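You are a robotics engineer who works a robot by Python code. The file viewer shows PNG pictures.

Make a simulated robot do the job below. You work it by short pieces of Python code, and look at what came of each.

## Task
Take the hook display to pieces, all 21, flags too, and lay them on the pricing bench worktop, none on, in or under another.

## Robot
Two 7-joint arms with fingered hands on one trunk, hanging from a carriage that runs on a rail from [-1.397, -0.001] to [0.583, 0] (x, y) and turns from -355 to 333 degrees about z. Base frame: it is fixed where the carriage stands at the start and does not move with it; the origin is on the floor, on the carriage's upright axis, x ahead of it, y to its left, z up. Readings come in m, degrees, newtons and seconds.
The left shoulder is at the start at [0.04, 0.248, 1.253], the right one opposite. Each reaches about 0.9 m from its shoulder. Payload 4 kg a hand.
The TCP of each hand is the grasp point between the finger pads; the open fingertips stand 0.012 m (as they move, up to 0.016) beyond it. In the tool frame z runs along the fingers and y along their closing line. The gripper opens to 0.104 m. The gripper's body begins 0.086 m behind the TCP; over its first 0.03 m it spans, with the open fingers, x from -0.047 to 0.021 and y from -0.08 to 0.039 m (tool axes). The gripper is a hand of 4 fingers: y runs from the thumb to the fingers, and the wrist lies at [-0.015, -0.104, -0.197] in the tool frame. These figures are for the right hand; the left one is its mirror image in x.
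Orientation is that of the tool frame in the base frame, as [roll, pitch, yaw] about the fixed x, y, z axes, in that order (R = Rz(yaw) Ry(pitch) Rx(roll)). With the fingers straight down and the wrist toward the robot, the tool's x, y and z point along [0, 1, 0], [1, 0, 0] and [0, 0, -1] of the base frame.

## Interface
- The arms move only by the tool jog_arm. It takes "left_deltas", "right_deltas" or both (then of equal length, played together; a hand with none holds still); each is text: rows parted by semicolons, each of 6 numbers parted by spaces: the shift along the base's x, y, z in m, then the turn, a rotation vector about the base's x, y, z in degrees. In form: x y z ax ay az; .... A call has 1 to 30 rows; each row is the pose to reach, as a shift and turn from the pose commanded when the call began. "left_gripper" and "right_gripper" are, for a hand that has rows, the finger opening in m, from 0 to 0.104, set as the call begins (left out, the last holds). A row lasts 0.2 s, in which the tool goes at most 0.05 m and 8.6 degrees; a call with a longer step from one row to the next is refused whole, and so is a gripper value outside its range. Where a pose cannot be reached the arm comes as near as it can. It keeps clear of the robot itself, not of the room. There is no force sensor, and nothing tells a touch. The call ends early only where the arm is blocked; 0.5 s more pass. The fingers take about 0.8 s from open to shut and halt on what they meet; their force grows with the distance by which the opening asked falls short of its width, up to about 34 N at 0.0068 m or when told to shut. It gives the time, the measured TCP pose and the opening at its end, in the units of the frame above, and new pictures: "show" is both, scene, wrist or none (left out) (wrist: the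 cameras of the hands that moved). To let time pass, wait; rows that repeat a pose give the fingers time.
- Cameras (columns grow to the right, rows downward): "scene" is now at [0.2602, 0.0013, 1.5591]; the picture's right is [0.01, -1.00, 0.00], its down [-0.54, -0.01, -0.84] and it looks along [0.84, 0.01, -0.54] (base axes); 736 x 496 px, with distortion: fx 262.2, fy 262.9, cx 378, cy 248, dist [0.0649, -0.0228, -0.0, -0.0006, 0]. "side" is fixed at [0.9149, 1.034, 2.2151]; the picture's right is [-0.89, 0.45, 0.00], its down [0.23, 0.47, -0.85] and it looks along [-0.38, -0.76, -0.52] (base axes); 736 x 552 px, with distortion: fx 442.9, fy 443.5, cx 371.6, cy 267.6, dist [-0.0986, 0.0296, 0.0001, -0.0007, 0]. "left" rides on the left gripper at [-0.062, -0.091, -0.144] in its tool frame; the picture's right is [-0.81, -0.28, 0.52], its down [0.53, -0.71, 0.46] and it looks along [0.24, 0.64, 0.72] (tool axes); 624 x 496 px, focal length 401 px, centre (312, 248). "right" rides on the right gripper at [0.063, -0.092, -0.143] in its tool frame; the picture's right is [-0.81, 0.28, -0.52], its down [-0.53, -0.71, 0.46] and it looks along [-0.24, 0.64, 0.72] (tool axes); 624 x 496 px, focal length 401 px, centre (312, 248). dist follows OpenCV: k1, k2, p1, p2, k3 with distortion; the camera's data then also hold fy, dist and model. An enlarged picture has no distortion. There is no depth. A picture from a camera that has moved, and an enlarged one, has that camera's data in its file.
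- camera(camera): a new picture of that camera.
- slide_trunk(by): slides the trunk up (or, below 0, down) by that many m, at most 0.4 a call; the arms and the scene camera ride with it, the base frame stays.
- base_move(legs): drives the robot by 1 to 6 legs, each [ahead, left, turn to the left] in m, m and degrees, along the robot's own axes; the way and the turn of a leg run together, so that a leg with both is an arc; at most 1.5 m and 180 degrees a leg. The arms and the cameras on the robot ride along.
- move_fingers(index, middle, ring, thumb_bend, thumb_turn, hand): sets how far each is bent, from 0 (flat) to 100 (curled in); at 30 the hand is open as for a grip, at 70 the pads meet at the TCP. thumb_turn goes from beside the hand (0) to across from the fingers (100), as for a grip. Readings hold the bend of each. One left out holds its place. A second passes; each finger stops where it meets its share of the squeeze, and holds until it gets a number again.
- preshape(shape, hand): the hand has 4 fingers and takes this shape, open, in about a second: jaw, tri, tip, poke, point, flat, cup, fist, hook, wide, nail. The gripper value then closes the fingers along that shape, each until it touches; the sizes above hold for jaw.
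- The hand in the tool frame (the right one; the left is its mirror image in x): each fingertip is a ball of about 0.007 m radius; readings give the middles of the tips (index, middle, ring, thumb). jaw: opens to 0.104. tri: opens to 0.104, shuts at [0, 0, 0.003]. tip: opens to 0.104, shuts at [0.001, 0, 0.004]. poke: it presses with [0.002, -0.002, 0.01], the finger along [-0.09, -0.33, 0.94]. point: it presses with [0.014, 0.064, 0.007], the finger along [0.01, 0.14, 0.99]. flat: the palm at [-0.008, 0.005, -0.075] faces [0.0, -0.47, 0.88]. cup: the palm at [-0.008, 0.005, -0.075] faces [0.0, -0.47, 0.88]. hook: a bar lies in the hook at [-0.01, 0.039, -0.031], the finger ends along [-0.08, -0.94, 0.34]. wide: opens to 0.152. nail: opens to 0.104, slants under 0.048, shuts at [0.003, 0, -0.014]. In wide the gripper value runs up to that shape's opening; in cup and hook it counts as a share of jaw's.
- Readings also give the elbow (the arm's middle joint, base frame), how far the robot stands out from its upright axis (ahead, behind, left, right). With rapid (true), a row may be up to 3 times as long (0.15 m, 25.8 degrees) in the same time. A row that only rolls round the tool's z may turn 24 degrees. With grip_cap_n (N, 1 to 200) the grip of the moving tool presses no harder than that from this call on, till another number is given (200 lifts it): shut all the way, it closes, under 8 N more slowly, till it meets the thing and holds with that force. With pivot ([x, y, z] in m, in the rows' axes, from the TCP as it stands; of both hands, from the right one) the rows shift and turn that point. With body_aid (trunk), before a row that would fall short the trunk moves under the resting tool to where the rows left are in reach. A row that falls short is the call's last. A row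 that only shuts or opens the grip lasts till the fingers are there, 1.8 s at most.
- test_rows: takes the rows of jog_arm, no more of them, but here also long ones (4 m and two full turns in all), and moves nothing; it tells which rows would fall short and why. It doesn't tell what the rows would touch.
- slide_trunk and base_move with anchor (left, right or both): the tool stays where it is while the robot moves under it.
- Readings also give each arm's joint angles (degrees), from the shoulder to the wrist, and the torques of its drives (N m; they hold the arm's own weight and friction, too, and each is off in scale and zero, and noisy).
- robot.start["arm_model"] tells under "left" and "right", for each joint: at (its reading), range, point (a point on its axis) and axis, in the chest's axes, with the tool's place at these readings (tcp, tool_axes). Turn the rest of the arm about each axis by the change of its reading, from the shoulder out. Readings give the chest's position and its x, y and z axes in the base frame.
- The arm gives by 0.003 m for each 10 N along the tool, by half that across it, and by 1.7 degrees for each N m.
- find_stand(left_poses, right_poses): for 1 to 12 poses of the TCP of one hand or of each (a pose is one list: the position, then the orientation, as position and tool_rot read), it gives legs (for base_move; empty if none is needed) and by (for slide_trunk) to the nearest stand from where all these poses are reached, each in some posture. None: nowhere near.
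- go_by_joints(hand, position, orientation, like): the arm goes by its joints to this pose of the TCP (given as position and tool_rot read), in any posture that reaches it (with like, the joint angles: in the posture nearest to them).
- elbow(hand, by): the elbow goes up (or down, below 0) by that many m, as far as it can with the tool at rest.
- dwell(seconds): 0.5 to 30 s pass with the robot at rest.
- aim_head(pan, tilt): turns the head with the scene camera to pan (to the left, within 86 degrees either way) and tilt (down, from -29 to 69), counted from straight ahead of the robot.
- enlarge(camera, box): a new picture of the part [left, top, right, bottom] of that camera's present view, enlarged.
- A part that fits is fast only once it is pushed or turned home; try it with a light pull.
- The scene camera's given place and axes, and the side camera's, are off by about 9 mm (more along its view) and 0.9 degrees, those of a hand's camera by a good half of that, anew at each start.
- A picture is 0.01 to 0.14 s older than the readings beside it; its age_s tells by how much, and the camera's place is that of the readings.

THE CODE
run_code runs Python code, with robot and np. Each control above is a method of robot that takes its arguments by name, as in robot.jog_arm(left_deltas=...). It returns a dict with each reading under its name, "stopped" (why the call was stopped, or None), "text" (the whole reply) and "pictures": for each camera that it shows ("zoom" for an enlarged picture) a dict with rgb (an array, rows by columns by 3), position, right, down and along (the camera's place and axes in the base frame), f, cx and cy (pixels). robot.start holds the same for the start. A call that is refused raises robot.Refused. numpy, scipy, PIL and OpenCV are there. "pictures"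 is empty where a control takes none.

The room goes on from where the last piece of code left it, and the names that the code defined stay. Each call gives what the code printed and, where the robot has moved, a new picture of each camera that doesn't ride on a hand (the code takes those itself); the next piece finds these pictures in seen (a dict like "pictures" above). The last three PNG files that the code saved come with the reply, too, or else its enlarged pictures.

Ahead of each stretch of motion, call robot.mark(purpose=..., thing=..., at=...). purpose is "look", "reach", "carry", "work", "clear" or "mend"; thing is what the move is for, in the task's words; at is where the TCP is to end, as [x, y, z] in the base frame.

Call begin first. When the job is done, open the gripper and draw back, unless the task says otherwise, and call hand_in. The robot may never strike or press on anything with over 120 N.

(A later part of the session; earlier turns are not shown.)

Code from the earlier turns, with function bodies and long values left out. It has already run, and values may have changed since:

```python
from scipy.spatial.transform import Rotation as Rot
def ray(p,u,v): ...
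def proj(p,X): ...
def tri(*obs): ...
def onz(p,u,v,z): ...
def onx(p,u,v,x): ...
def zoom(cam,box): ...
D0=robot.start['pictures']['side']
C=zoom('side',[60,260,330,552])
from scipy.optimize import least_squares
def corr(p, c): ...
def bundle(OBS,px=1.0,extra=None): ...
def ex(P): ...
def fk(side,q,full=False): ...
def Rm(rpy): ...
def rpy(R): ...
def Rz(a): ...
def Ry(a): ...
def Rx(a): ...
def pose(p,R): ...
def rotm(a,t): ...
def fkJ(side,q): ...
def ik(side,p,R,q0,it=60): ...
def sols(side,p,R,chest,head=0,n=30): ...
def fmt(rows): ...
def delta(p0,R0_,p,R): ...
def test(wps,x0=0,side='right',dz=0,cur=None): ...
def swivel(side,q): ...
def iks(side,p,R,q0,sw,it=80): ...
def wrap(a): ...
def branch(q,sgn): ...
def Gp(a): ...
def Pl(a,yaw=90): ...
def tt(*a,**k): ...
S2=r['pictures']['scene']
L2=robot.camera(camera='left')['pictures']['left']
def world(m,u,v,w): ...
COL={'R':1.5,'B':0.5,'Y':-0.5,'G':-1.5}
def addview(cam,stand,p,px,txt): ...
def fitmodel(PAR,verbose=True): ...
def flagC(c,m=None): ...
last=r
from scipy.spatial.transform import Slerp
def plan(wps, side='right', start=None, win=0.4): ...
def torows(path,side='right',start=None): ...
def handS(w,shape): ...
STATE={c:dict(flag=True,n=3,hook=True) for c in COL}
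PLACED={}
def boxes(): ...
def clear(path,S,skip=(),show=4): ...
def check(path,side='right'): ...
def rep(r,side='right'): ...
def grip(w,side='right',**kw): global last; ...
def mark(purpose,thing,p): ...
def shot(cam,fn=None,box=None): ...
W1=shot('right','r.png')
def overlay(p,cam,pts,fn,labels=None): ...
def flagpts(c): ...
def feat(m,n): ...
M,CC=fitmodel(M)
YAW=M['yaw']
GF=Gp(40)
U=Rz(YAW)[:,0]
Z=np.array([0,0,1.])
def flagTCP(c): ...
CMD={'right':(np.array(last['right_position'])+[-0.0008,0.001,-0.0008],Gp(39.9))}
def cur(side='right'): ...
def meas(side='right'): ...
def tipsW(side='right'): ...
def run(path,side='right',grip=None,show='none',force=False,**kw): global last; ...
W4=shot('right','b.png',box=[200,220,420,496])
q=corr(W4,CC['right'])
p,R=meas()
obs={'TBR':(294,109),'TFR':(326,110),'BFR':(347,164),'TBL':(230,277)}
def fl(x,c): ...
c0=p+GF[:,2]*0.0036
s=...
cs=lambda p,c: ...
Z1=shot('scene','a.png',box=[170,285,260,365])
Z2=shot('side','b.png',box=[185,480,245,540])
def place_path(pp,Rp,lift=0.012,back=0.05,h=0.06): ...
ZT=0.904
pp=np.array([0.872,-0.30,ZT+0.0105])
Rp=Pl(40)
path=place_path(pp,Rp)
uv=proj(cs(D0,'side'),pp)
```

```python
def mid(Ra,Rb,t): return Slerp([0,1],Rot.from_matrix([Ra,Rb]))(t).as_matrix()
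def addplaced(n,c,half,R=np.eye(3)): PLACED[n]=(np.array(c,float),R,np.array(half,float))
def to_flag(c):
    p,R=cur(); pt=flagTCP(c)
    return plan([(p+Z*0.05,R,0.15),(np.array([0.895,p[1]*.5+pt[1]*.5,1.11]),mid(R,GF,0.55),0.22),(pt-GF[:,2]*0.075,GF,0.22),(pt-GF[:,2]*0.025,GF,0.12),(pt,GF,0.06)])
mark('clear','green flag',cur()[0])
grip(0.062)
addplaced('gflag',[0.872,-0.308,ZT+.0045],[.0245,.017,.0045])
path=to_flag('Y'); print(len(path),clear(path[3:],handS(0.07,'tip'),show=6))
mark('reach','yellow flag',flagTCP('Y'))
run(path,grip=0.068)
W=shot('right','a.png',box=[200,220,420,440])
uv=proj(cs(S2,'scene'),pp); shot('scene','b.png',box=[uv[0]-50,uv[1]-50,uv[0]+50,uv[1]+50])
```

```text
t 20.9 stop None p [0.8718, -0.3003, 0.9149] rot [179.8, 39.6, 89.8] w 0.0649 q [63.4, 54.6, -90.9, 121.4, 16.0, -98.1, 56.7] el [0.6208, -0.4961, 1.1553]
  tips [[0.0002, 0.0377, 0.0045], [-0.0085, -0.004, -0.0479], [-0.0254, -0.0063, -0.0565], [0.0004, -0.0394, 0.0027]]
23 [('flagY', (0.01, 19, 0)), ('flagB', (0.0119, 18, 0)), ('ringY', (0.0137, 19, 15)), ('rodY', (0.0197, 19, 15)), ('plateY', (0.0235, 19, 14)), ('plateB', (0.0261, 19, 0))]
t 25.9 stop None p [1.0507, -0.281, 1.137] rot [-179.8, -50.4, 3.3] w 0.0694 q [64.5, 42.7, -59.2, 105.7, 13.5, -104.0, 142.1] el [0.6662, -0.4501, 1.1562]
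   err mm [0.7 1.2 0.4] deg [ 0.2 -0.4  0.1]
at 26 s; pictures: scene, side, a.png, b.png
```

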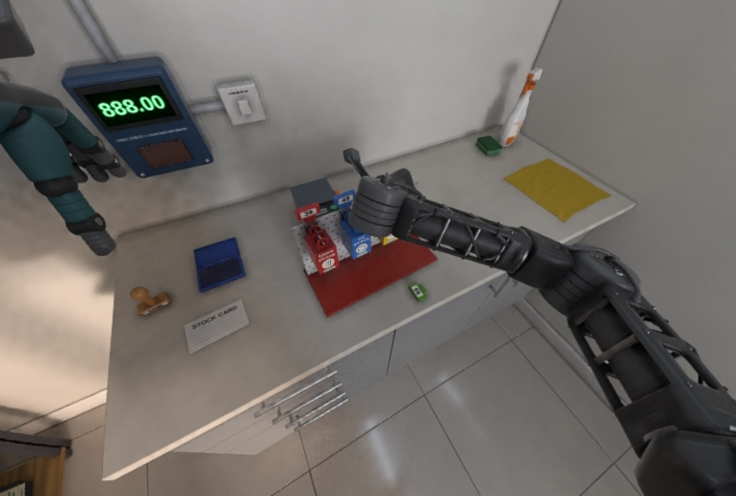

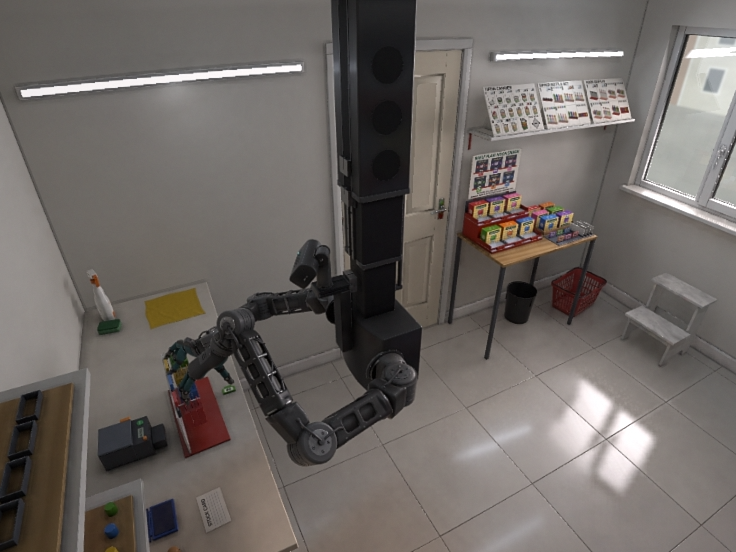

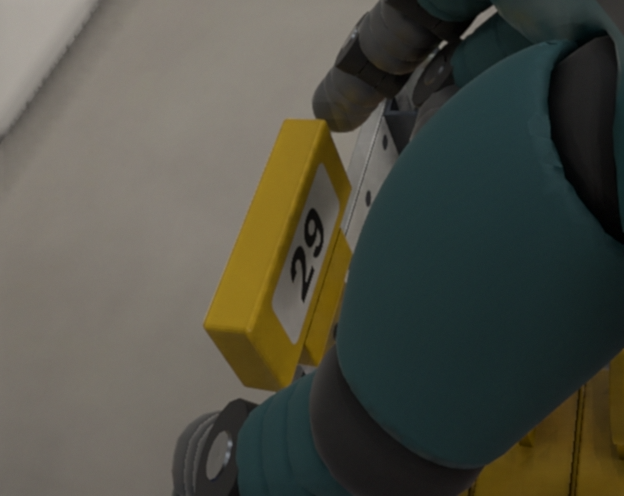

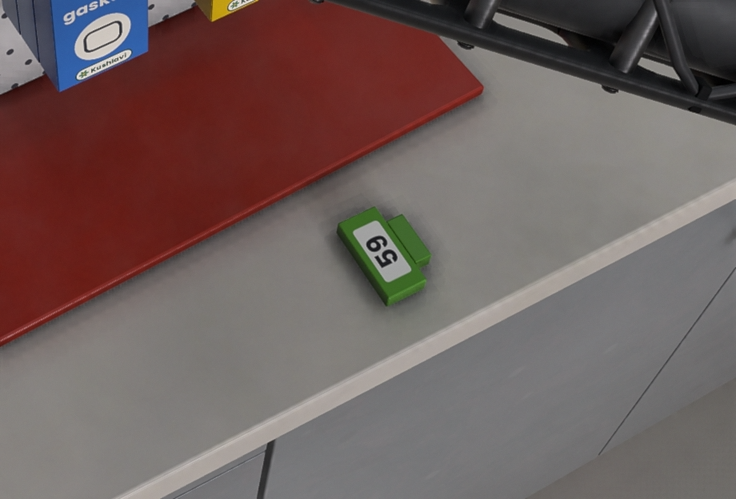

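```python
def pull_flag(name):
    grip(0.03,grip_cap_n=8)
    assert 0.04<last['right_gripper_width']<0.053
    p,R=cur(); mark('work',name,p+Z*0.018)
    run(plan([(p+Z*0.018,R,0.045)]))
    shot('right','a.png',box=[200,220,476,496]); shot('side','b.png',box=[150,335,230,415])
pull_flag('yellow flag')
STATE['Y']['flag']=False
pp=np.array([0.870,-0.243,ZT+0.0102]); path=place_path(pp,Rp); print(len(path),check(path),clear(path,handS(0.047,'tip')))
```

```text
t 27.4 stop None p [1.0507, -0.2814, 1.1368] rot [-179.8, -50.4, 3.3] w 0.0462 q [64.5, 42.7, -59.2, 105.7, 13.4, -104.0, 142.1] el [0.6662, -0.4501, 1.1562]
  tips [[-0.0007, 0.0305, 0.0043], [-0.0086, -0.0031, -0.0542], [-0.0252, -0.0068, -0.0619], [0.0001, -0.0302, 0.0025]]
t 28.5 stop None p [1.05, -0.2822, 1.1549] rot [-179.8, -50.4, 3.3] w 0.0454 q [65.9, 42.3, -58.0, 105.8, 14.2, -105.4, 140.5] el [0.67, -0.4477, 1.1647]
   err mm [-0.  -0.   0.3] deg [ 0.2 -0.4  0.1]
23 ok [('table', (-0.0023, 22, 4)), ('base', (0.0092, 22, 5)), ('flagB', (0.0256, 0, 0)), ('plateY', (0.028, 0, 0))]
at 29 s; pictures: scene, side, a.png, b.png
```

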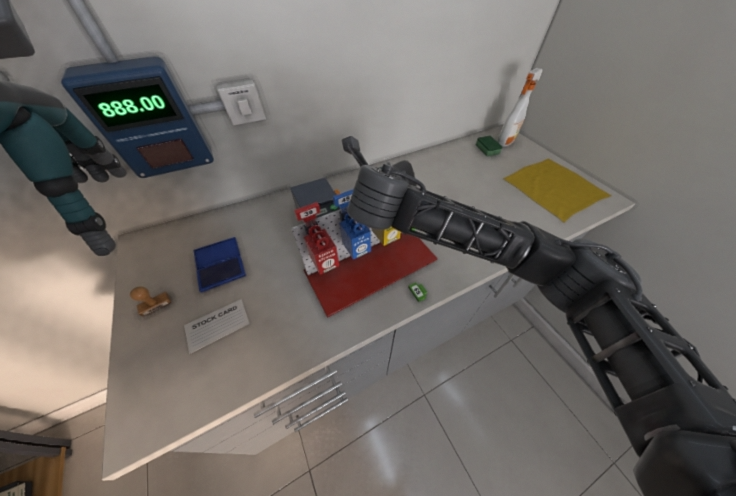

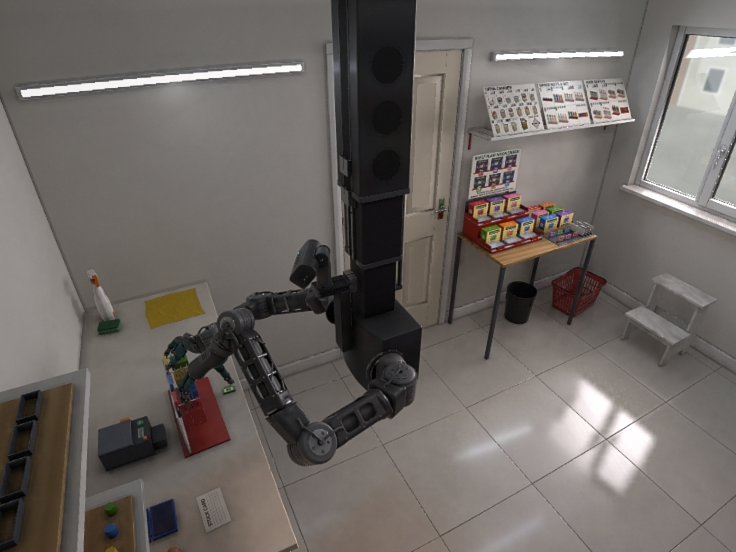

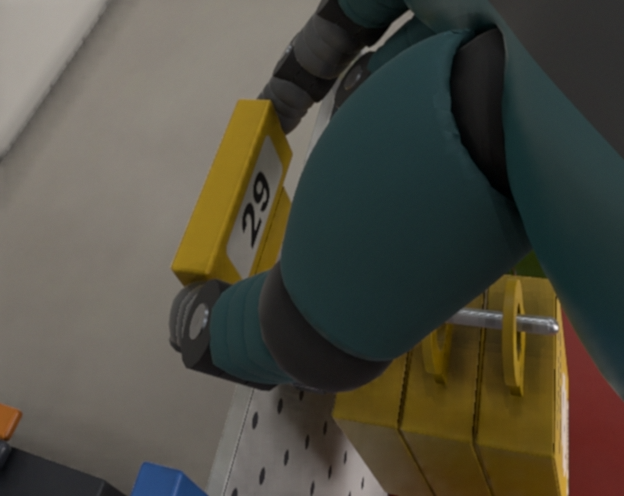

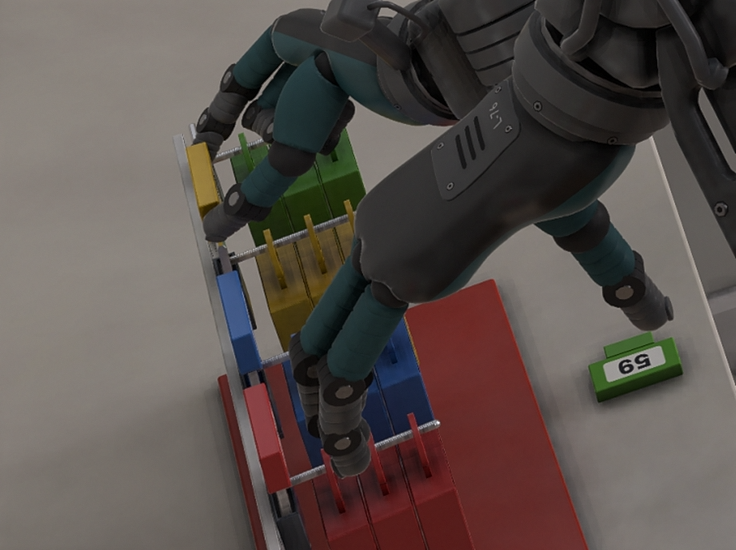

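```python
def lay_flag(name,pp):
    path=place_path(pp,Rp); mark('carry',name,pp); run(path)
    mark('clear',name,pp); grip(0.06)
    addplaced(name,[pp[0],pp[1]-0.008,ZT+.0045],[.0245,.017,.0045])
lay_flag('yellow flag',pp)
path=to_flag('B'); print(len(path),clear(path[3:],handS(0.07,'tip')))
mark('reach','blue flag',flagTCP('B'))
run(path,grip=0.068)
W=shot('right','a.png',box=[200,220,420,440])
```

```text
t 33.6 stop None p [0.8687, -0.2434, 0.9163] rot [-179.8, 39.7, 90.3] w 0.045 q [67.3, 45.0, -95.1, 118.8, 19.1, -103.9, 61.2] el [0.6597, -0.4566, 1.152]
   err mm [-1.3 -0.4  2.1] deg [0.3 0.2 0.2]
t 34.9 stop None p [0.8687, -0.2434, 0.9164] rot [-179.8, 39.7, 90.3] w 0.0611 q [67.3, 45.0, -95.1, 118.8, 19.1, -103.9, 61.2] el [0.6597, -0.4566, 1.152]
  tips [[0.0002, 0.0371, 0.0045], [-0.0088, -0.0037, -0.0473], [-0.025, -0.0072, -0.0565], [0.0003, -0.0388, 0.0034]]
23 [('flagB', (0.01, 19, 4)), ('flagR', (0.0119, 18, 0)), ('ringB', (0.0137, 19, 15)), ('rodB', (0.0197, 19, 15))]
t 40.1 stop None p [1.0447, -0.195, 1.1362] rot [-179.7, -50.0, 3.2] w 0.0678 q [86.3, 35.3, -86.0, 102.3, 29.1, -106.4, 160.5] el [0.7129, -0.4114, 1.2412]
   err mm [-0.3  1.4 -0.4] deg [0.2 0.  0.1]
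at 40 s; pictures: scene, side, a.png
```

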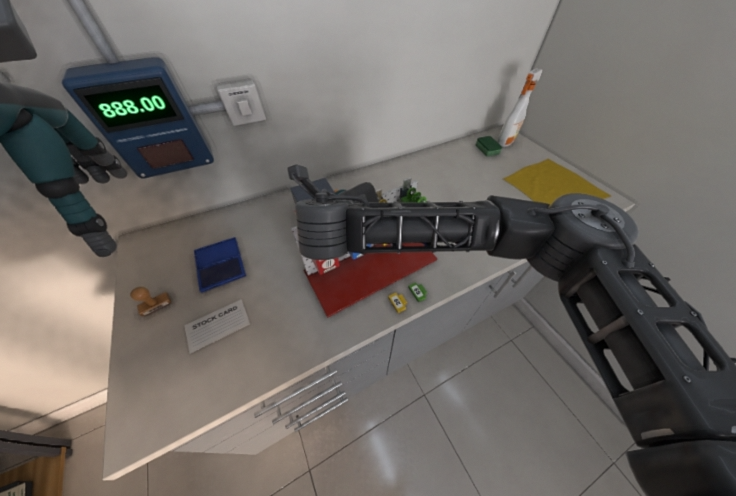

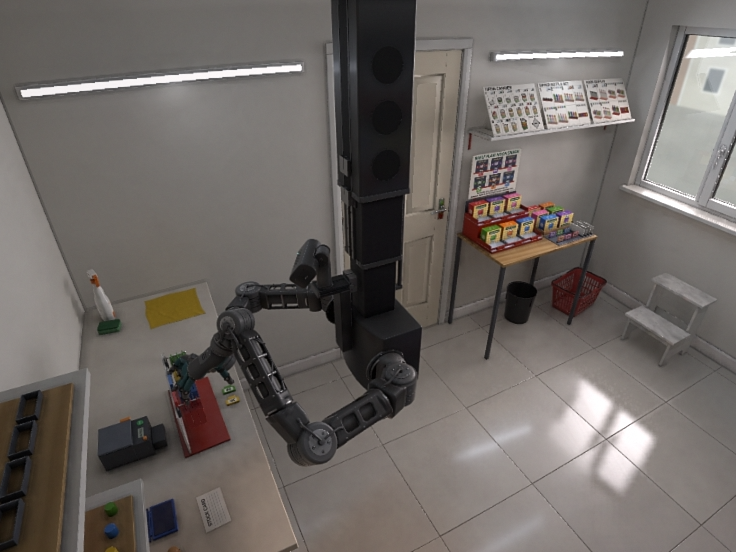

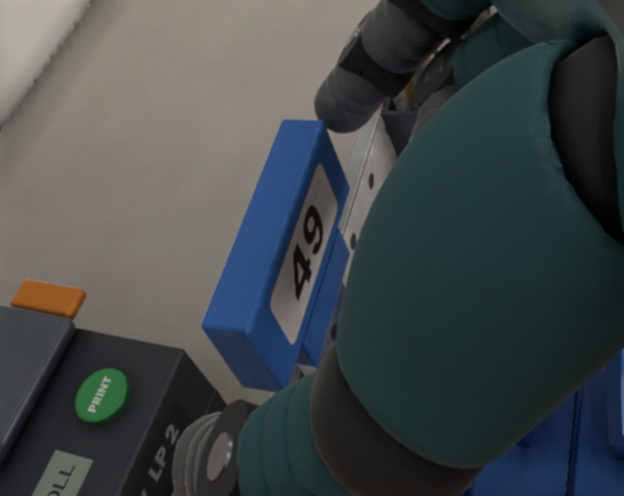

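```python
pull_flag('blue flag')
STATE['B']['flag']=False
pp=np.array([0.868,-0.186,ZT+0.011]); path=place_path(pp,Rp); print(len(path),check(path),clear(path,handS(0.047,'tip')))
# dry run of the following reach
sv=CMD['right']; CMD['right']=path[-1]; p2=to_flag('R'); CMD['right']=sv
print(check(path[1::2]+[path[-1]]+p2[1::2]+[p2[-1],(p2[-1][0]+Z*0.02,GF)]))
```

```text
t 41.4 stop None p [1.0461, -0.1956, 1.1372] rot [-179.7, -50.0, 3.2] w 0.0446 q [86.3, 35.4, -86.0, 102.3, 29.1, -106.5, 160.5] el [0.7129, -0.4114, 1.2412]
  tips [[0.0006, 0.0292, 0.0041], [-0.0088, -0.0037, -0.0523], [-0.0251, -0.0069, -0.061], [0.0002, -0.0312, 0.0026]]
t 42.7 stop None p [1.0461, -0.1955, 1.1556] rot [-179.7, -50.0, 3.2] w 0.0445 q [87.5, 35.3, -84.5, 102.2, 30.0, -107.4, 158.9] el [0.71, -0.414, 1.2445]
   err mm [1.1 0.9 1. ] deg [0.2 0.  0.1]
23 ok [('table', (-0.0015, 22, 4)), ('base', (0.009, 22, 5)), ('flagR', (0.0256, 0, 0)), ('plateB', (0.028, 0, 0))]
ok
at 43 s; pictures: scene, side, a.png, b.png
```

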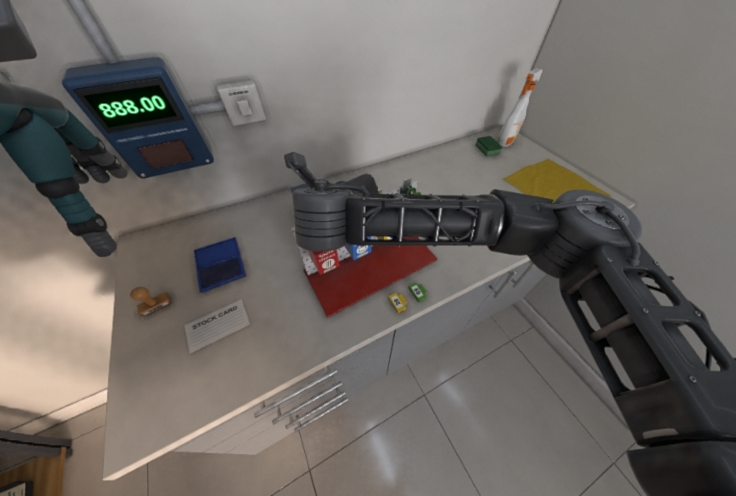

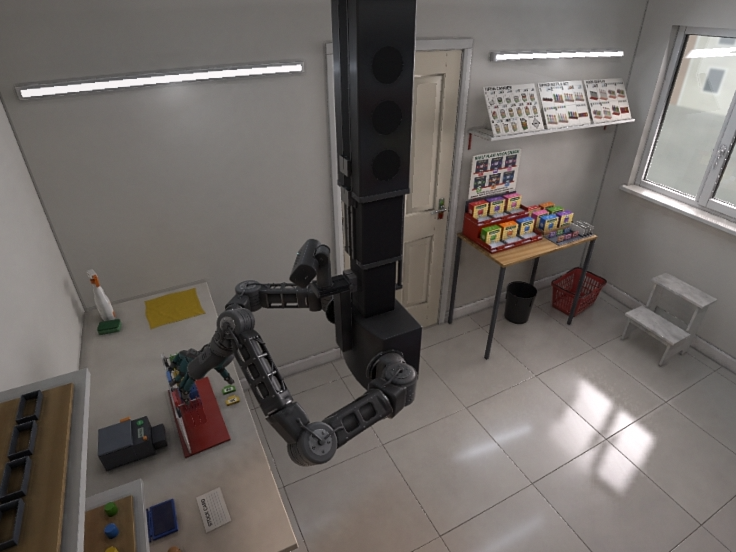

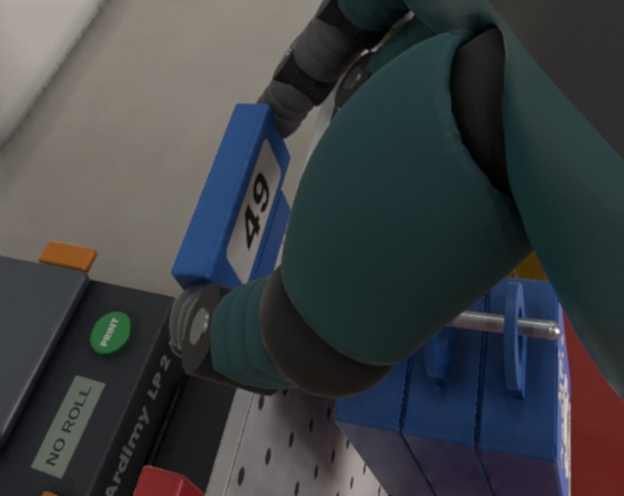

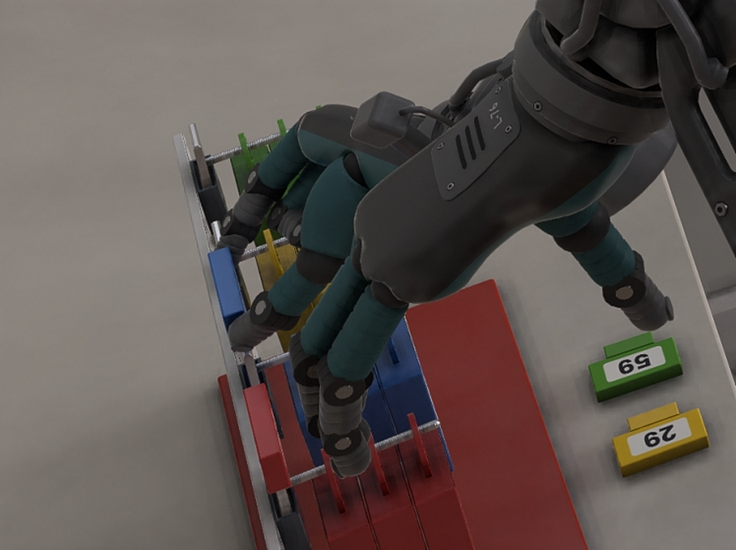

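```python
lay_flag('blue flag',pp)
path=to_flag('R'); print(len(path),clear(path[3:],handS(0.07,'tip')))
print(check(path+[(path[-1][0]+Z*0.02,GF)]))
mark('reach','red flag',flagTCP('R'))
run(path,grip=0.068)
W=shot('right','a.png',box=[200,220,420,440])
```

```text
t 47.9 stop None p [0.8691, -0.1862, 0.9173] rot [-179.9, 39.6, 90.2] w 0.0437 q [97.0, 25.4, -126.2, 114.9, 43.9, -95.3, 85.7] el [0.7324, -0.3649, 1.2713]
   err mm [ 1.1 -0.2  2.3] deg [0.4 0.1 0.1]
t 49.2 stop None p [0.8692, -0.1863, 0.9175] rot [-179.9, 39.6, 90.2] w 0.0606 q [97.0, 25.4, -126.2, 114.9, 43.9, -95.3, 85.7] el [0.7336, -0.3652, 1.2734]
  tips [[-0.0018, 0.0366, 0.0036], [-0.0094, -0.0038, -0.0479], [-0.0247, -0.0077, -0.0562], [-0.0004, -0.0394, 0.0036]]
23 [('flagR', (0.01, 18, 0)), ('ringR', (0.0137, 19, 15)), ('rodR', (0.0197, 19, 15)), ('plateR', (0.0235, 19, 14))]
ok
t 54.2 stop None p [1.0381, -0.1096, 1.1374] rot [-180.0, -50.0, 3.4] w 0.0672 q [95.2, 21.9, -96.1, 95.4, 39.0, -107.8, 170.2] el [0.7396, -0.3407, 1.2805]
   err mm [-1.9  1.   0.8] deg [ 0.  -0.   0.1]
at 54 s; pictures: scene, side, a.png
```

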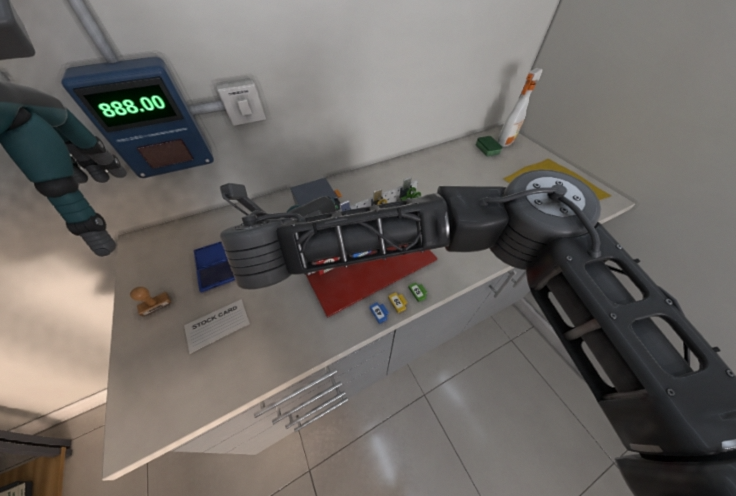

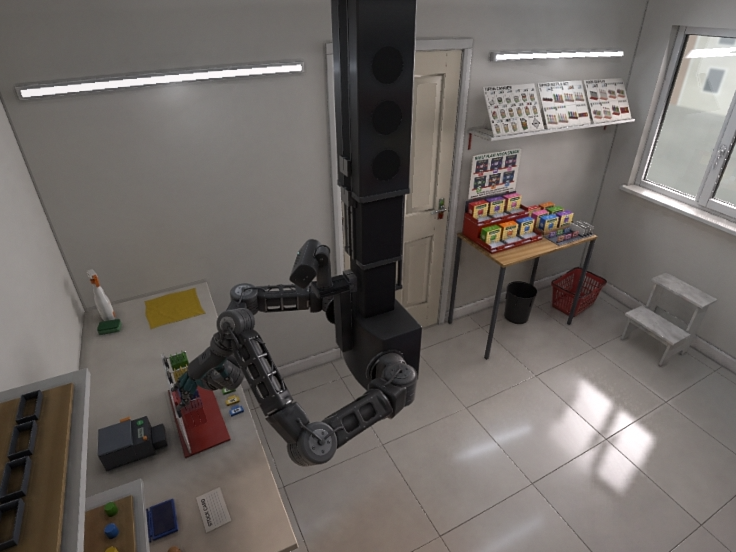

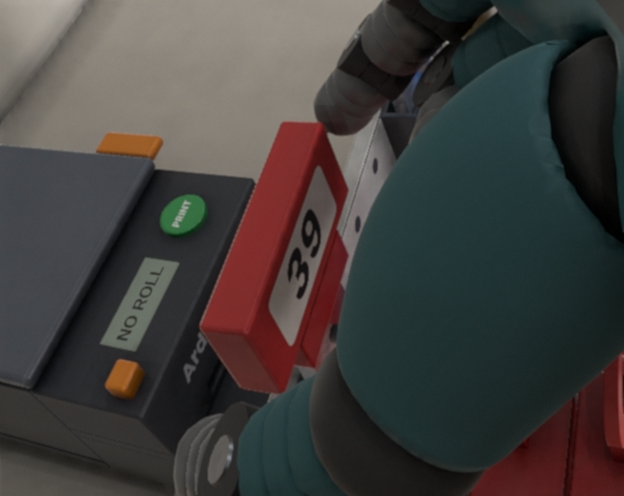

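```python
pull_flag('red flag')
STATE['R']['flag']=False
pp=np.array([0.866,-0.129,ZT+0.011]); path=place_path(pp,Rp); print(len(path),check(path),clear(path,handS(0.047,'tip')))
```

```text
t 55.5 stop None p [1.0382, -0.1099, 1.1373] rot [179.9, -50.0, 3.5] w 0.0445 q [95.2, 21.8, -96.1, 95.3, 39.0, -107.9, 170.2] el [0.7396, -0.3407, 1.2805]
  tips [[0.0002, 0.0303, 0.0039], [-0.0088, -0.0044, -0.0528], [-0.0245, -0.0071, -0.0607], [0.0, -0.0295, 0.003]]
t 56.6 stop None p [1.0393, -0.1089, 1.1548] rot [-180.0, -50.0, 3.5] w 0.0443 q [96.2, 21.8, -94.7, 95.2, 39.6, -108.7, 168.6] el [0.7407, -0.3423, 1.2852]
   err mm [-0.7  1.7  0.2] deg [0.  0.  0.2]
23 ok [('table', (-0.0015, 22, 4)), ('base', (0.0083, 22, 5)), ('plateR', (0.028, 0, 0)), ('packR', (0.0352, 15, 7))]
at 57 s; pictures: scene, side, a.png, b.png
```

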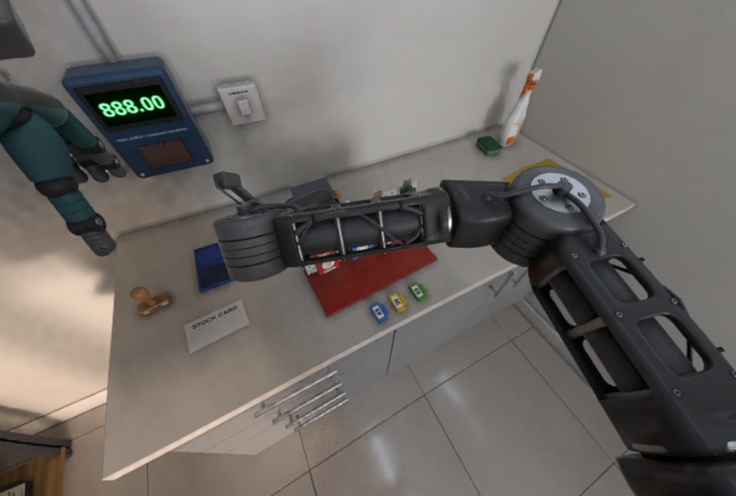

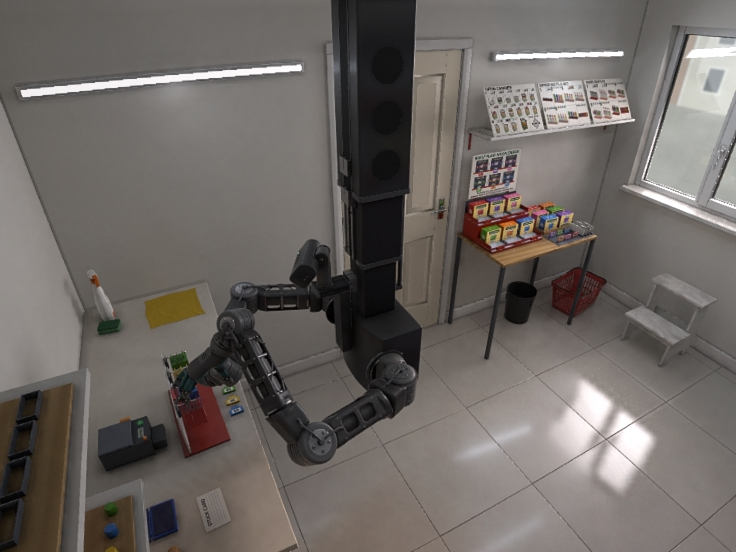

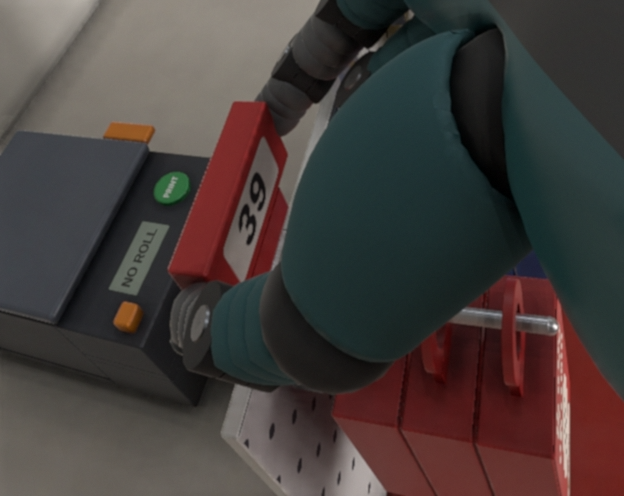

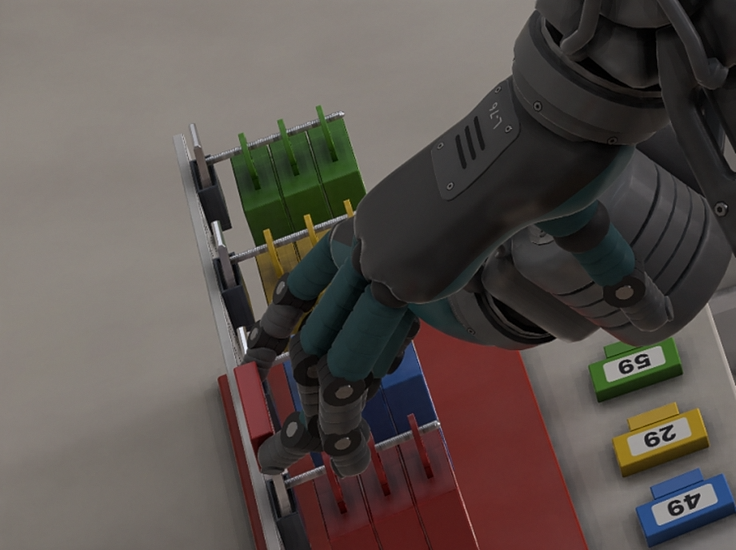

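```python
lay_flag('red flag',pp)
TH=18; GP=Gp(TH); RP=Pl(TH)
def packTCP(c,n=None):
    n=n or STATE[c]['n']; uf=M['ku1']-0.0201*n; zc=(M['kz0']+M['kz1'])/2-0.0007*(3-n)
    return world(M,uf+0.0095,COL[c]*M['s'],zc+0.003)-GP[:,2]*0.0035
p,R=cur(); pt=packTCP('R'); pre=pt-U*0.05+Z*0.004
path=plan([(p+Z*0.05,R,0.15),(np.array([0.885,-0.125,1.03]),mid(R,GP,0.5),0.22),(pre,GP,0.2)])
print(len(path),check(path),clear(path[3:],handS(0.06,'tip')))
ch=np.array(last['chest position'])
for sw in (15,30,45,60,90):
    for P_,R_ in ((pre,GP),(pt+U*.04,GP),(p,R)):
        q,ok,pts=iks('right',P_-ch,R_,[30,30,-50,110,-50,-90,150],sw); print(sw,ok,branch(q,-1).round(0),(pts[3]+ch).round(2),end=' | ')
    print()
print(swivel('right',last['right_joint angles']))
```

```text
t 61.5 stop None p [0.865, -0.1302, 0.914] rot [179.9, 39.7, 90.0] w 0.0448 q [99.7, 12.7, -127.9, 109.4, 53.0, -94.2, 90.9] el [0.7495, -0.294, 1.289]
   err mm [-1.  -1.2 -1. ] deg [ 0.3 -0.1  0.1]
t 62.8 stop None p [0.8651, -0.1302, 0.9142] rot [179.9, 39.7, 89.9] w 0.0603 q [99.8, 12.8, -127.9, 109.4, 53.0, -94.2, 90.9] el [0.7497, -0.2959, 1.2897]
  tips [[0.0007, 0.0371, 0.0045], [-0.009, -0.0041, -0.0481], [-0.0243, -0.007, -0.0557], [0.0002, -0.0383, 0.0032]]
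21 row 17, 18, 19, 20, 21 (row 17: joint 6, 7 at its end (1 is at the shoulder); short by 0.006 m and 9.0 degrees; another posture of the arm reaches the last pose; with body_aid the robot looks for a place from which the rows are in reach) [('packR', (0.0338, 17, 4)), ('packB', (0.0389, 17, 4)), ('red flag', (0.0484, 0, 0)), ('rodR', (0.0516, 3, 7))]
15 True [ 13.   7. -44. 117. -60. -94. 138.] [ 0.53 -0.27  0.94] | 15 True [ 22.   1. -38. 101. -56. -86. 140.] [ 0.58 -0.24  0.96] | 15 True [  15.    5.  -43.  109.  -40. -105.   14.] [ 0.54 -0.25  0.95] | 
30 True [  23.   15.  -53.  117.  -50. -105.  145.] [ 0.57 -0.31  0.97] | 30 True [ 30.  10. -48. 101. -46. -95. 147.] [ 0.61 -0.28  0.98] | 30 True [  25.   13.  -53.  109.  -27. -112.   24.] [ 0.58 -0.3   0.97] | 
45 True [  35.   22.  -64.  117.  -38. -113.  154.] [ 0.62 -0.35  1.01] | 45 True [  40.   17.  -59.  101.  -34. -102.  155.] [ 0.65 -0.32  1.02] | 45 True [  36.   20.  -64.  109.  -13. -116.   36.] [ 0.63 -0.33  1.01] | 
60 True [  49.   27.  -77.  117.  -25. -120.  166.] [ 0.66 -0.37  1.06] | 60 True [  52.   22.  -72.  101.  -22. -107.  166.] [ 0.68 -0.34  1.07] | 60 True [  49.   24.  -77.  109.    2. -117.   49.] [ 0.67 -0.35  1.06] | 
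90 True [  78.   26. -105.  117.    8. -123. -165.] [ 0.73 -0.37  1.19] | 90 True [  77.   23. -101.  101.    6. -110. -171.] [ 0.73 -0.35  1.18] | 90 True [  76.   23. -105.  109.   31. -110.   74.] [ 0.73 -0.35  1.17] | 
119.2719763754203
at 63 s; pictures: scene, side
```

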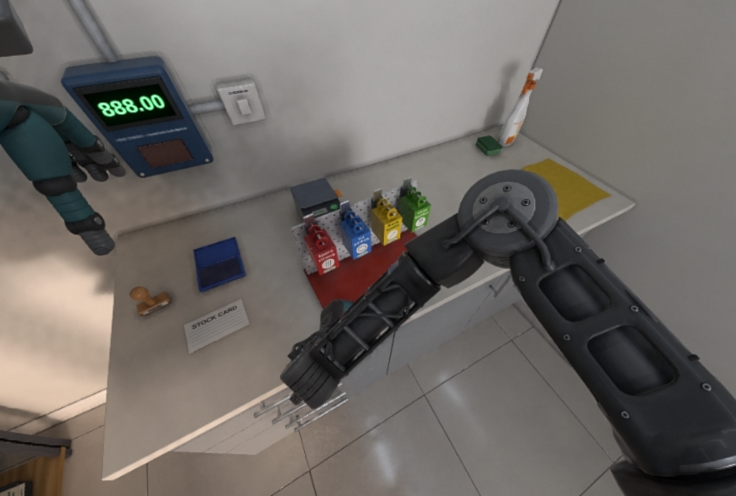

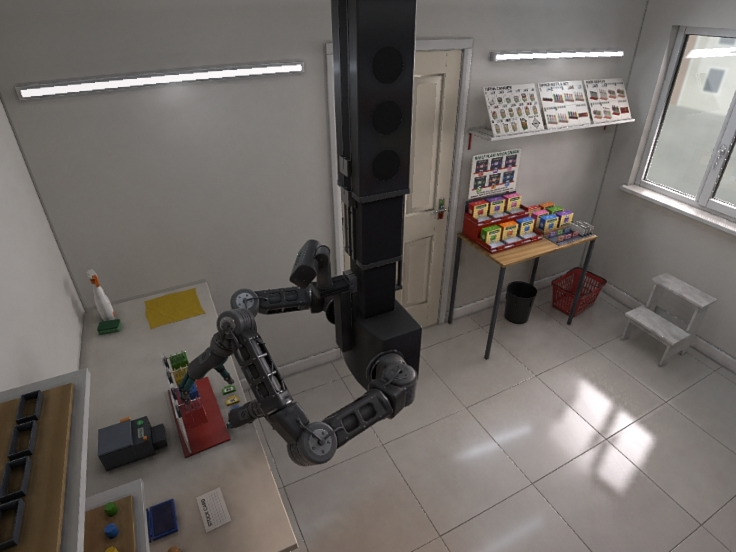

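```python
def jpath(q0,q1,side='right',n=20):
    out=[];el=[]
    for t in np.linspace(0,1,n):
        pos,Rt,J,pts=fkJ(side,np.array(q0)*(1-t)+np.array(q1)*t); out.append((pos+ch,Rt)); el.append(pts[3]+ch)
    return out,np.array(el)
p,R=cur(); up=p+Z*0.07; Ru=mid(R,GP,0.12)
qa,ok,_=iks('right',up-ch,Ru,last['right_joint angles'],118)
for back in (0.05,0.07):
    pre=packTCP('R')-U*back+Z*0.005
    qb,ok,_=iks('right',pre-ch,GP,[18,11,-48,117,-55,-99,141],20)
    jp,el=jpath(qa,qb); print(qa.round(0),qb.round(0),clear(jp,handS(0.06,'tip')))
    print(np.array([a[0] for a in jp])[::2].round(3).tolist()); print(el[::3].round(2).tolist())
```

```text
[ 107.   19. -123.  118.   54.  -97.  103.] [ 16.  10. -47. 117. -57. -98. 140.] [('packR', (0.0191, 17, 4)), ('ringR', (0.0313, 18, 4)), ('rodR', (0.0339, 18, 4)), ('packB', (0.0389, 19, 4))]
[[0.866, -0.129, 0.985], [0.864, -0.057, 0.974], [0.859, 0.009, 0.977], [0.856, 0.06, 0.995], [0.86, 0.093, 1.021], [0.872, 0.102, 1.049], [0.892, 0.087, 1.072], [0.913, 0.05, 1.083], [0.928, -0.008, 1.081], [0.932, -0.079, 1.065]]
[[0.74, -0.33, 1.33], [0.75, -0.32, 1.26], [0.74, -0.31, 1.18], [0.72, -0.3, 1.11], [0.68, -0.29, 1.05], [0.63, -0.29, 1.0], [0.57, -0.28, 0.96]]
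[ 107.   19. -123.  118.   54.  -97.  103.] [  15.   11.  -49.  121.  -58. -100.  140.] [('packR', (0.0348, 17, 4)), ('ringR', (0.0472, 17, 4)), ('table', (0.0473, 3, 0)), ('rodR', (0.0495, 18, 4))]
[[0.866, -0.129, 0.985], [0.862, -0.058, 0.972], [0.854, 0.005, 0.974], [0.849, 0.056, 0.99], [0.851, 0.088, 1.014], [0.862, 0.097, 1.042], [0.879, 0.083, 1.064], [0.897, 0.046, 1.077], [0.911, -0.01, 1.076], [0.913, -0.08, 1.063]]
[[0.74, -0.33, 1.33], [0.75, -0.32, 1.26], [0.74, -0.31, 1.18], [0.72, -0.31, 1.11], [0.68, -0.3, 1.05], [0.62, -0.29, 0.99], [0.56, -0.29, 0.96]]
at 63 s; pictures: none, as the robot has not moved
```

```python
def preP(c,b=0.05): return packTCP(c)-U*b+Z*0.004
p,R=cur()
path=plan([(p+Z*0.05,R,0.15),(np.array([0.885,-0.26,1.03]),mid(R,GP,0.5),0.22),(preP('G'),GP,0.2)])
print(len(path),check(path),clear(path[3:],handS(0.06,'tip')))
SL={'G':[(0.945,-0.784),(0.865,-0.784),(1.10,-0.55)],'Y':[(1.02,-0.667),(0.945,-0.667),(0.865,-0.667)],'B':[(1.02,-0.55),(0.945,-0.55),(0.865,-0.55)],'R':[(0.866,0.07),(0.866,-0.05),(0.865,-0.433)]}
base=path[3::4]+[path[-1]]
def cyc(c,s,Rq=None):
    Rq=RP if Rq is None else Rq
    return [(preP(c),GP),(packTCP(c),GP),(preP(c),GP),(np.array([s[0],s[1],ZT+.015]),Rq)]
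for seq in (cyc('G',SL['G'][0])+cyc('Y',SL['Y'][0])+cyc('B',SL['B'][0])[:2], cyc('G',SL['G'][1])+cyc('R',SL['R'][0]), cyc('G',SL['G'][2])+cyc('R',SL['R'][2])):
    try: print(check(base+seq))
    except Exception as e: print(e)
```

```text
21 ok [('packG', (0.0338, 16, 4)), ('packY', (0.0405, 17, 0)), ('packR', (0.0423, 0, 7)), ('packB', (0.0483, 2, 6))]
ok
ok
ok
at 63 s; pictures: scene, side
```

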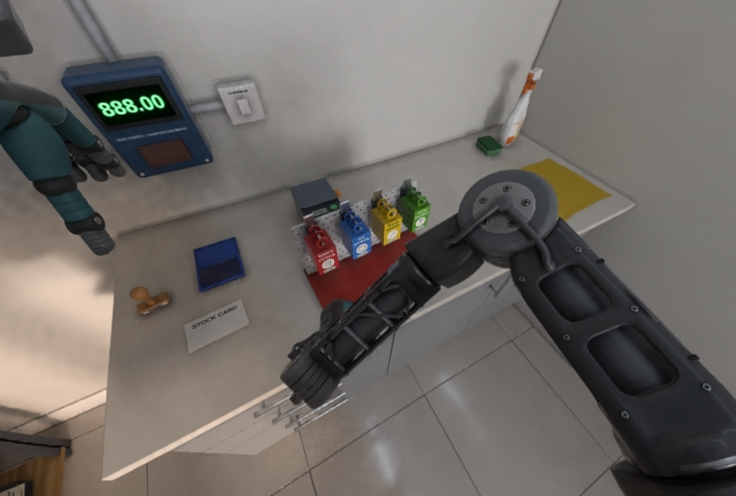

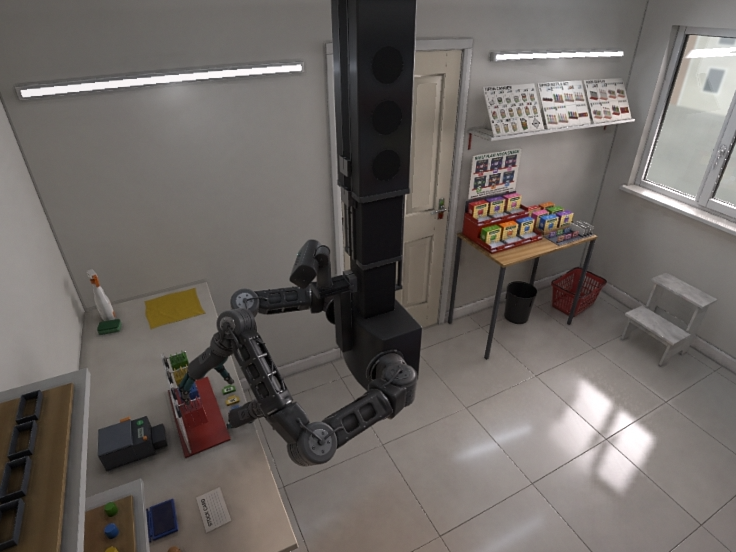

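```python
mark('reach','green pack',packTCP('G'))
run(path)
last=robot.preshape(shape='tri',hand='right'); rep(last); print(last['right_fingertips'],last['right_bend'])
W6=shot('right','r.png')
def packpts(c): return [feat(M,'pack.%s.%s'%(c,k)) for k in ('TFL','TFR','BFL','BFR','TBL','TBR')]+[feat(M,'rod.%s.tip'%c)]
W6z=shot('right',box=[120,200,420,496]); overlay(W6z,'right',packpts('G')+packpts('Y'),'a.png')
shot('side','b.png',box=[150,320,250,420])
print(swivel('right',last['right_joint angles']))
```

```text
t 67.7 stop None p [0.9414, -0.3737, 1.0533] rot [179.8, -72.2, 3.4] w 0.0603 q [27.2, 68.8, -50.1, 128.2, -13.8, -86.8, 172.4] el [0.5109, -0.539, 1.138]
   err mm [-0.9  0.8  0.4] deg [-0.  -0.2 -0.1]
t 68.6 stop None p [0.9413, -0.3736, 1.0536] rot [179.8, -72.2, 3.4] w 0.0961 q [27.3, 68.8, -50.2, 128.3, -13.8, -86.9, 172.4] el [0.5109, -0.539, 1.138]
[[0.0086, 0.0589, 0.0031], [-0.0097, 0.0546, 0.0036], [-0.0258, -0.0068, -0.0553], [0.0007, -0.0589, 0.0017]] [30.0, 34.0, 95.0, 34.0, 98.0]
79.07502501543799
at 69 s; pictures: scene, side, r.png, a.png, b.png
```

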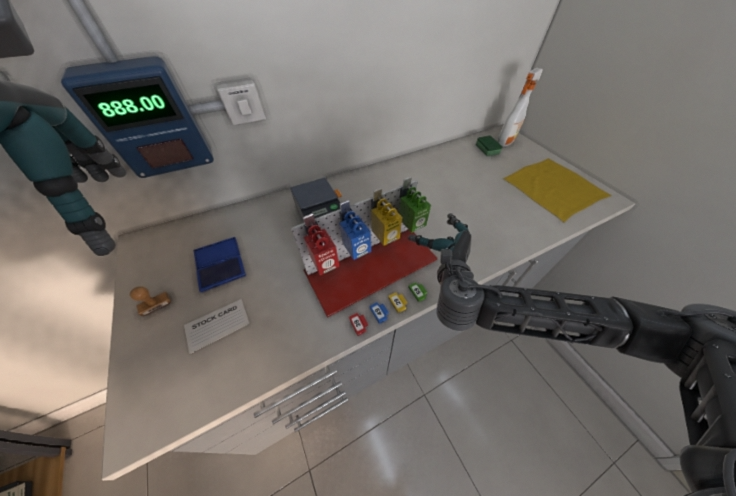

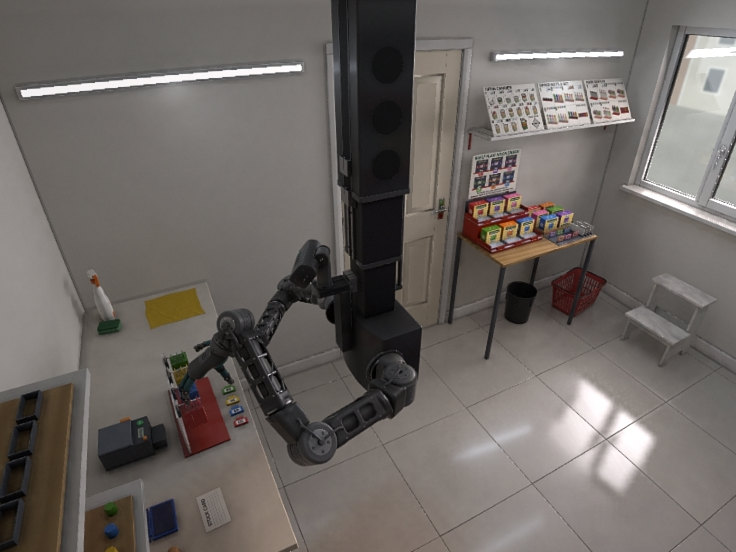

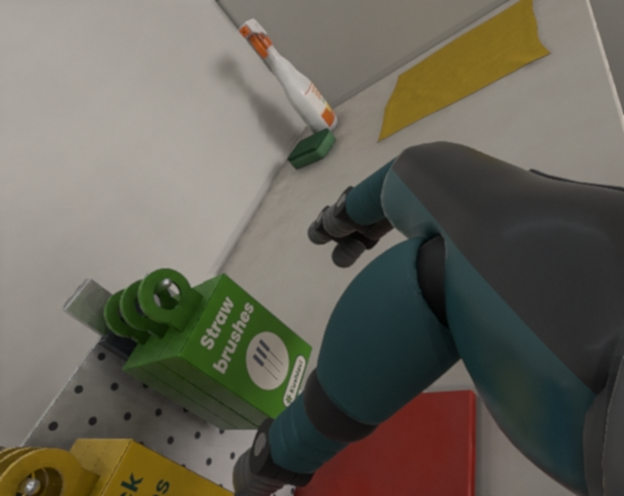

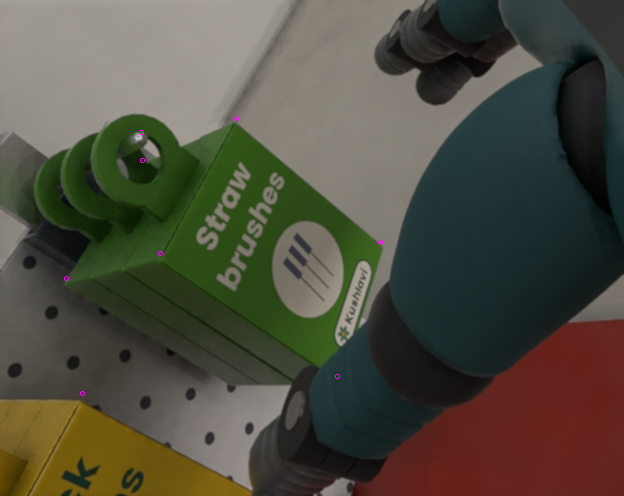

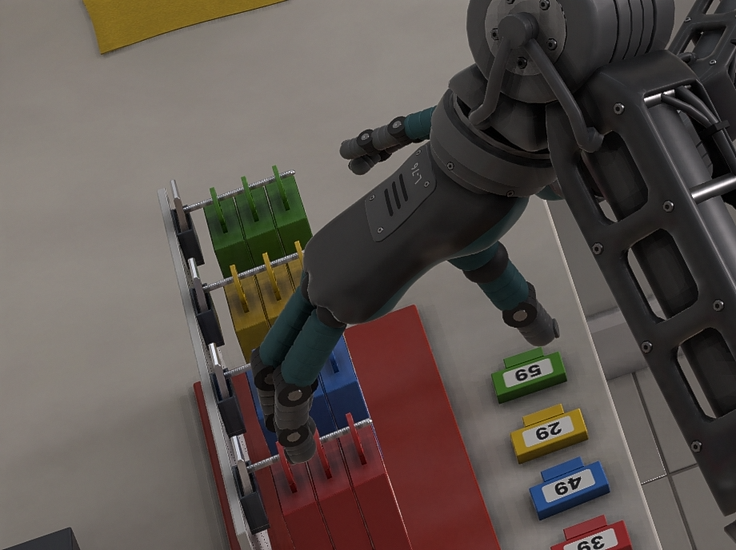

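```python
_handS=handS
def handS(w,shape,pack=False):
    if shape=='tri':
        h=w/2+.007; S=list(_handS(w,'tip')[:14]); S[4]=(.0086,h,.004,.007)
        S+=[(-.0097,h,.004,.007),(-.011,h*.7+.019,-.016,.009),(-.027,0,-.031,.009),(-.028,.025,-.031,.009)]
    else: S=list(_handS(w,shape))
    if pack:
        Q=GP.T@Rz(YAW); c=np.array([0,0,.0035])+Q@np.array([.001,0,-.003])
        for a in (-.0165,.0165):
            for b in (-.0285,0,.0285): S.append(tuple(c+Q@np.array([0,a,b]))+(.010,))
        for a,b in ((-.01,.053),(.01,.053),(0,.062)): S.append(tuple(c+Q@np.array([0,a,b]))+(.004,))
    return np.array(S)
def packTCP(c,n=None):
    n=n or STATE[c]['n']; uf=M['ku1']-0.0201*n; zc=(M['kz0']+M['kz1'])/2-0.0007*(3-n)
    return world(M,uf+0.009,COL[c]*M['s'],zc+0.003)-GP[:,2]*0.0035
pt=packTCP('G'); path=plan([(pt,GP,0.06)]); print(clear(path,handS(0.068,'tri')))
run(path,grip=0.068); print(last['right_fingertips'])
shot('right','a.png',box=[170,170,470,496])
grip(0.03,grip_cap_n=10)
shot('right','b.png',box=[170,170,470,496]); shot('side','c.png',box=[150,330,220,400])
```

```text
[('packG', (0.009, 6, 0)), ('packY', (0.0117, 6, 1)), ('ringG', (0.0304, 5, 4)), ('ringY', (0.034, 6, 1))]
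t 70.6 stop None p [0.9918, -0.3711, 1.0525] rot [179.8, -72.2, 3.4] w 0.0676 q [22.1, 55.8, -37.8, 118.8, -17.6, -81.4, 161.0] el [0.5229, -0.5061, 1.0793]
   err mm [0.1 0.6 3.6] deg [-0.  -0.2 -0.1]
[[0.0098, 0.041, 0.0042], [-0.009, 0.0409, 0.0042], [-0.0258, -0.0068, -0.0553], [-0.0005, -0.0423, 0.0035]]
t 71.9 stop None p [0.9917, -0.3709, 1.0523] rot [179.8, -72.2, 3.4] w 0.0435 q [22.1, 55.9, -37.9, 118.8, -17.6, -81.4, 161.1] el [0.5229, -0.5061, 1.0793]
  tips [[0.0087, 0.0289, 0.0034], [-0.0091, 0.0286, 0.004], [-0.0248, -0.0073, -0.0606], [-0.0002, -0.0308, 0.002]]
at 72 s; pictures: scene, side, a.png, b.png, c.png
```

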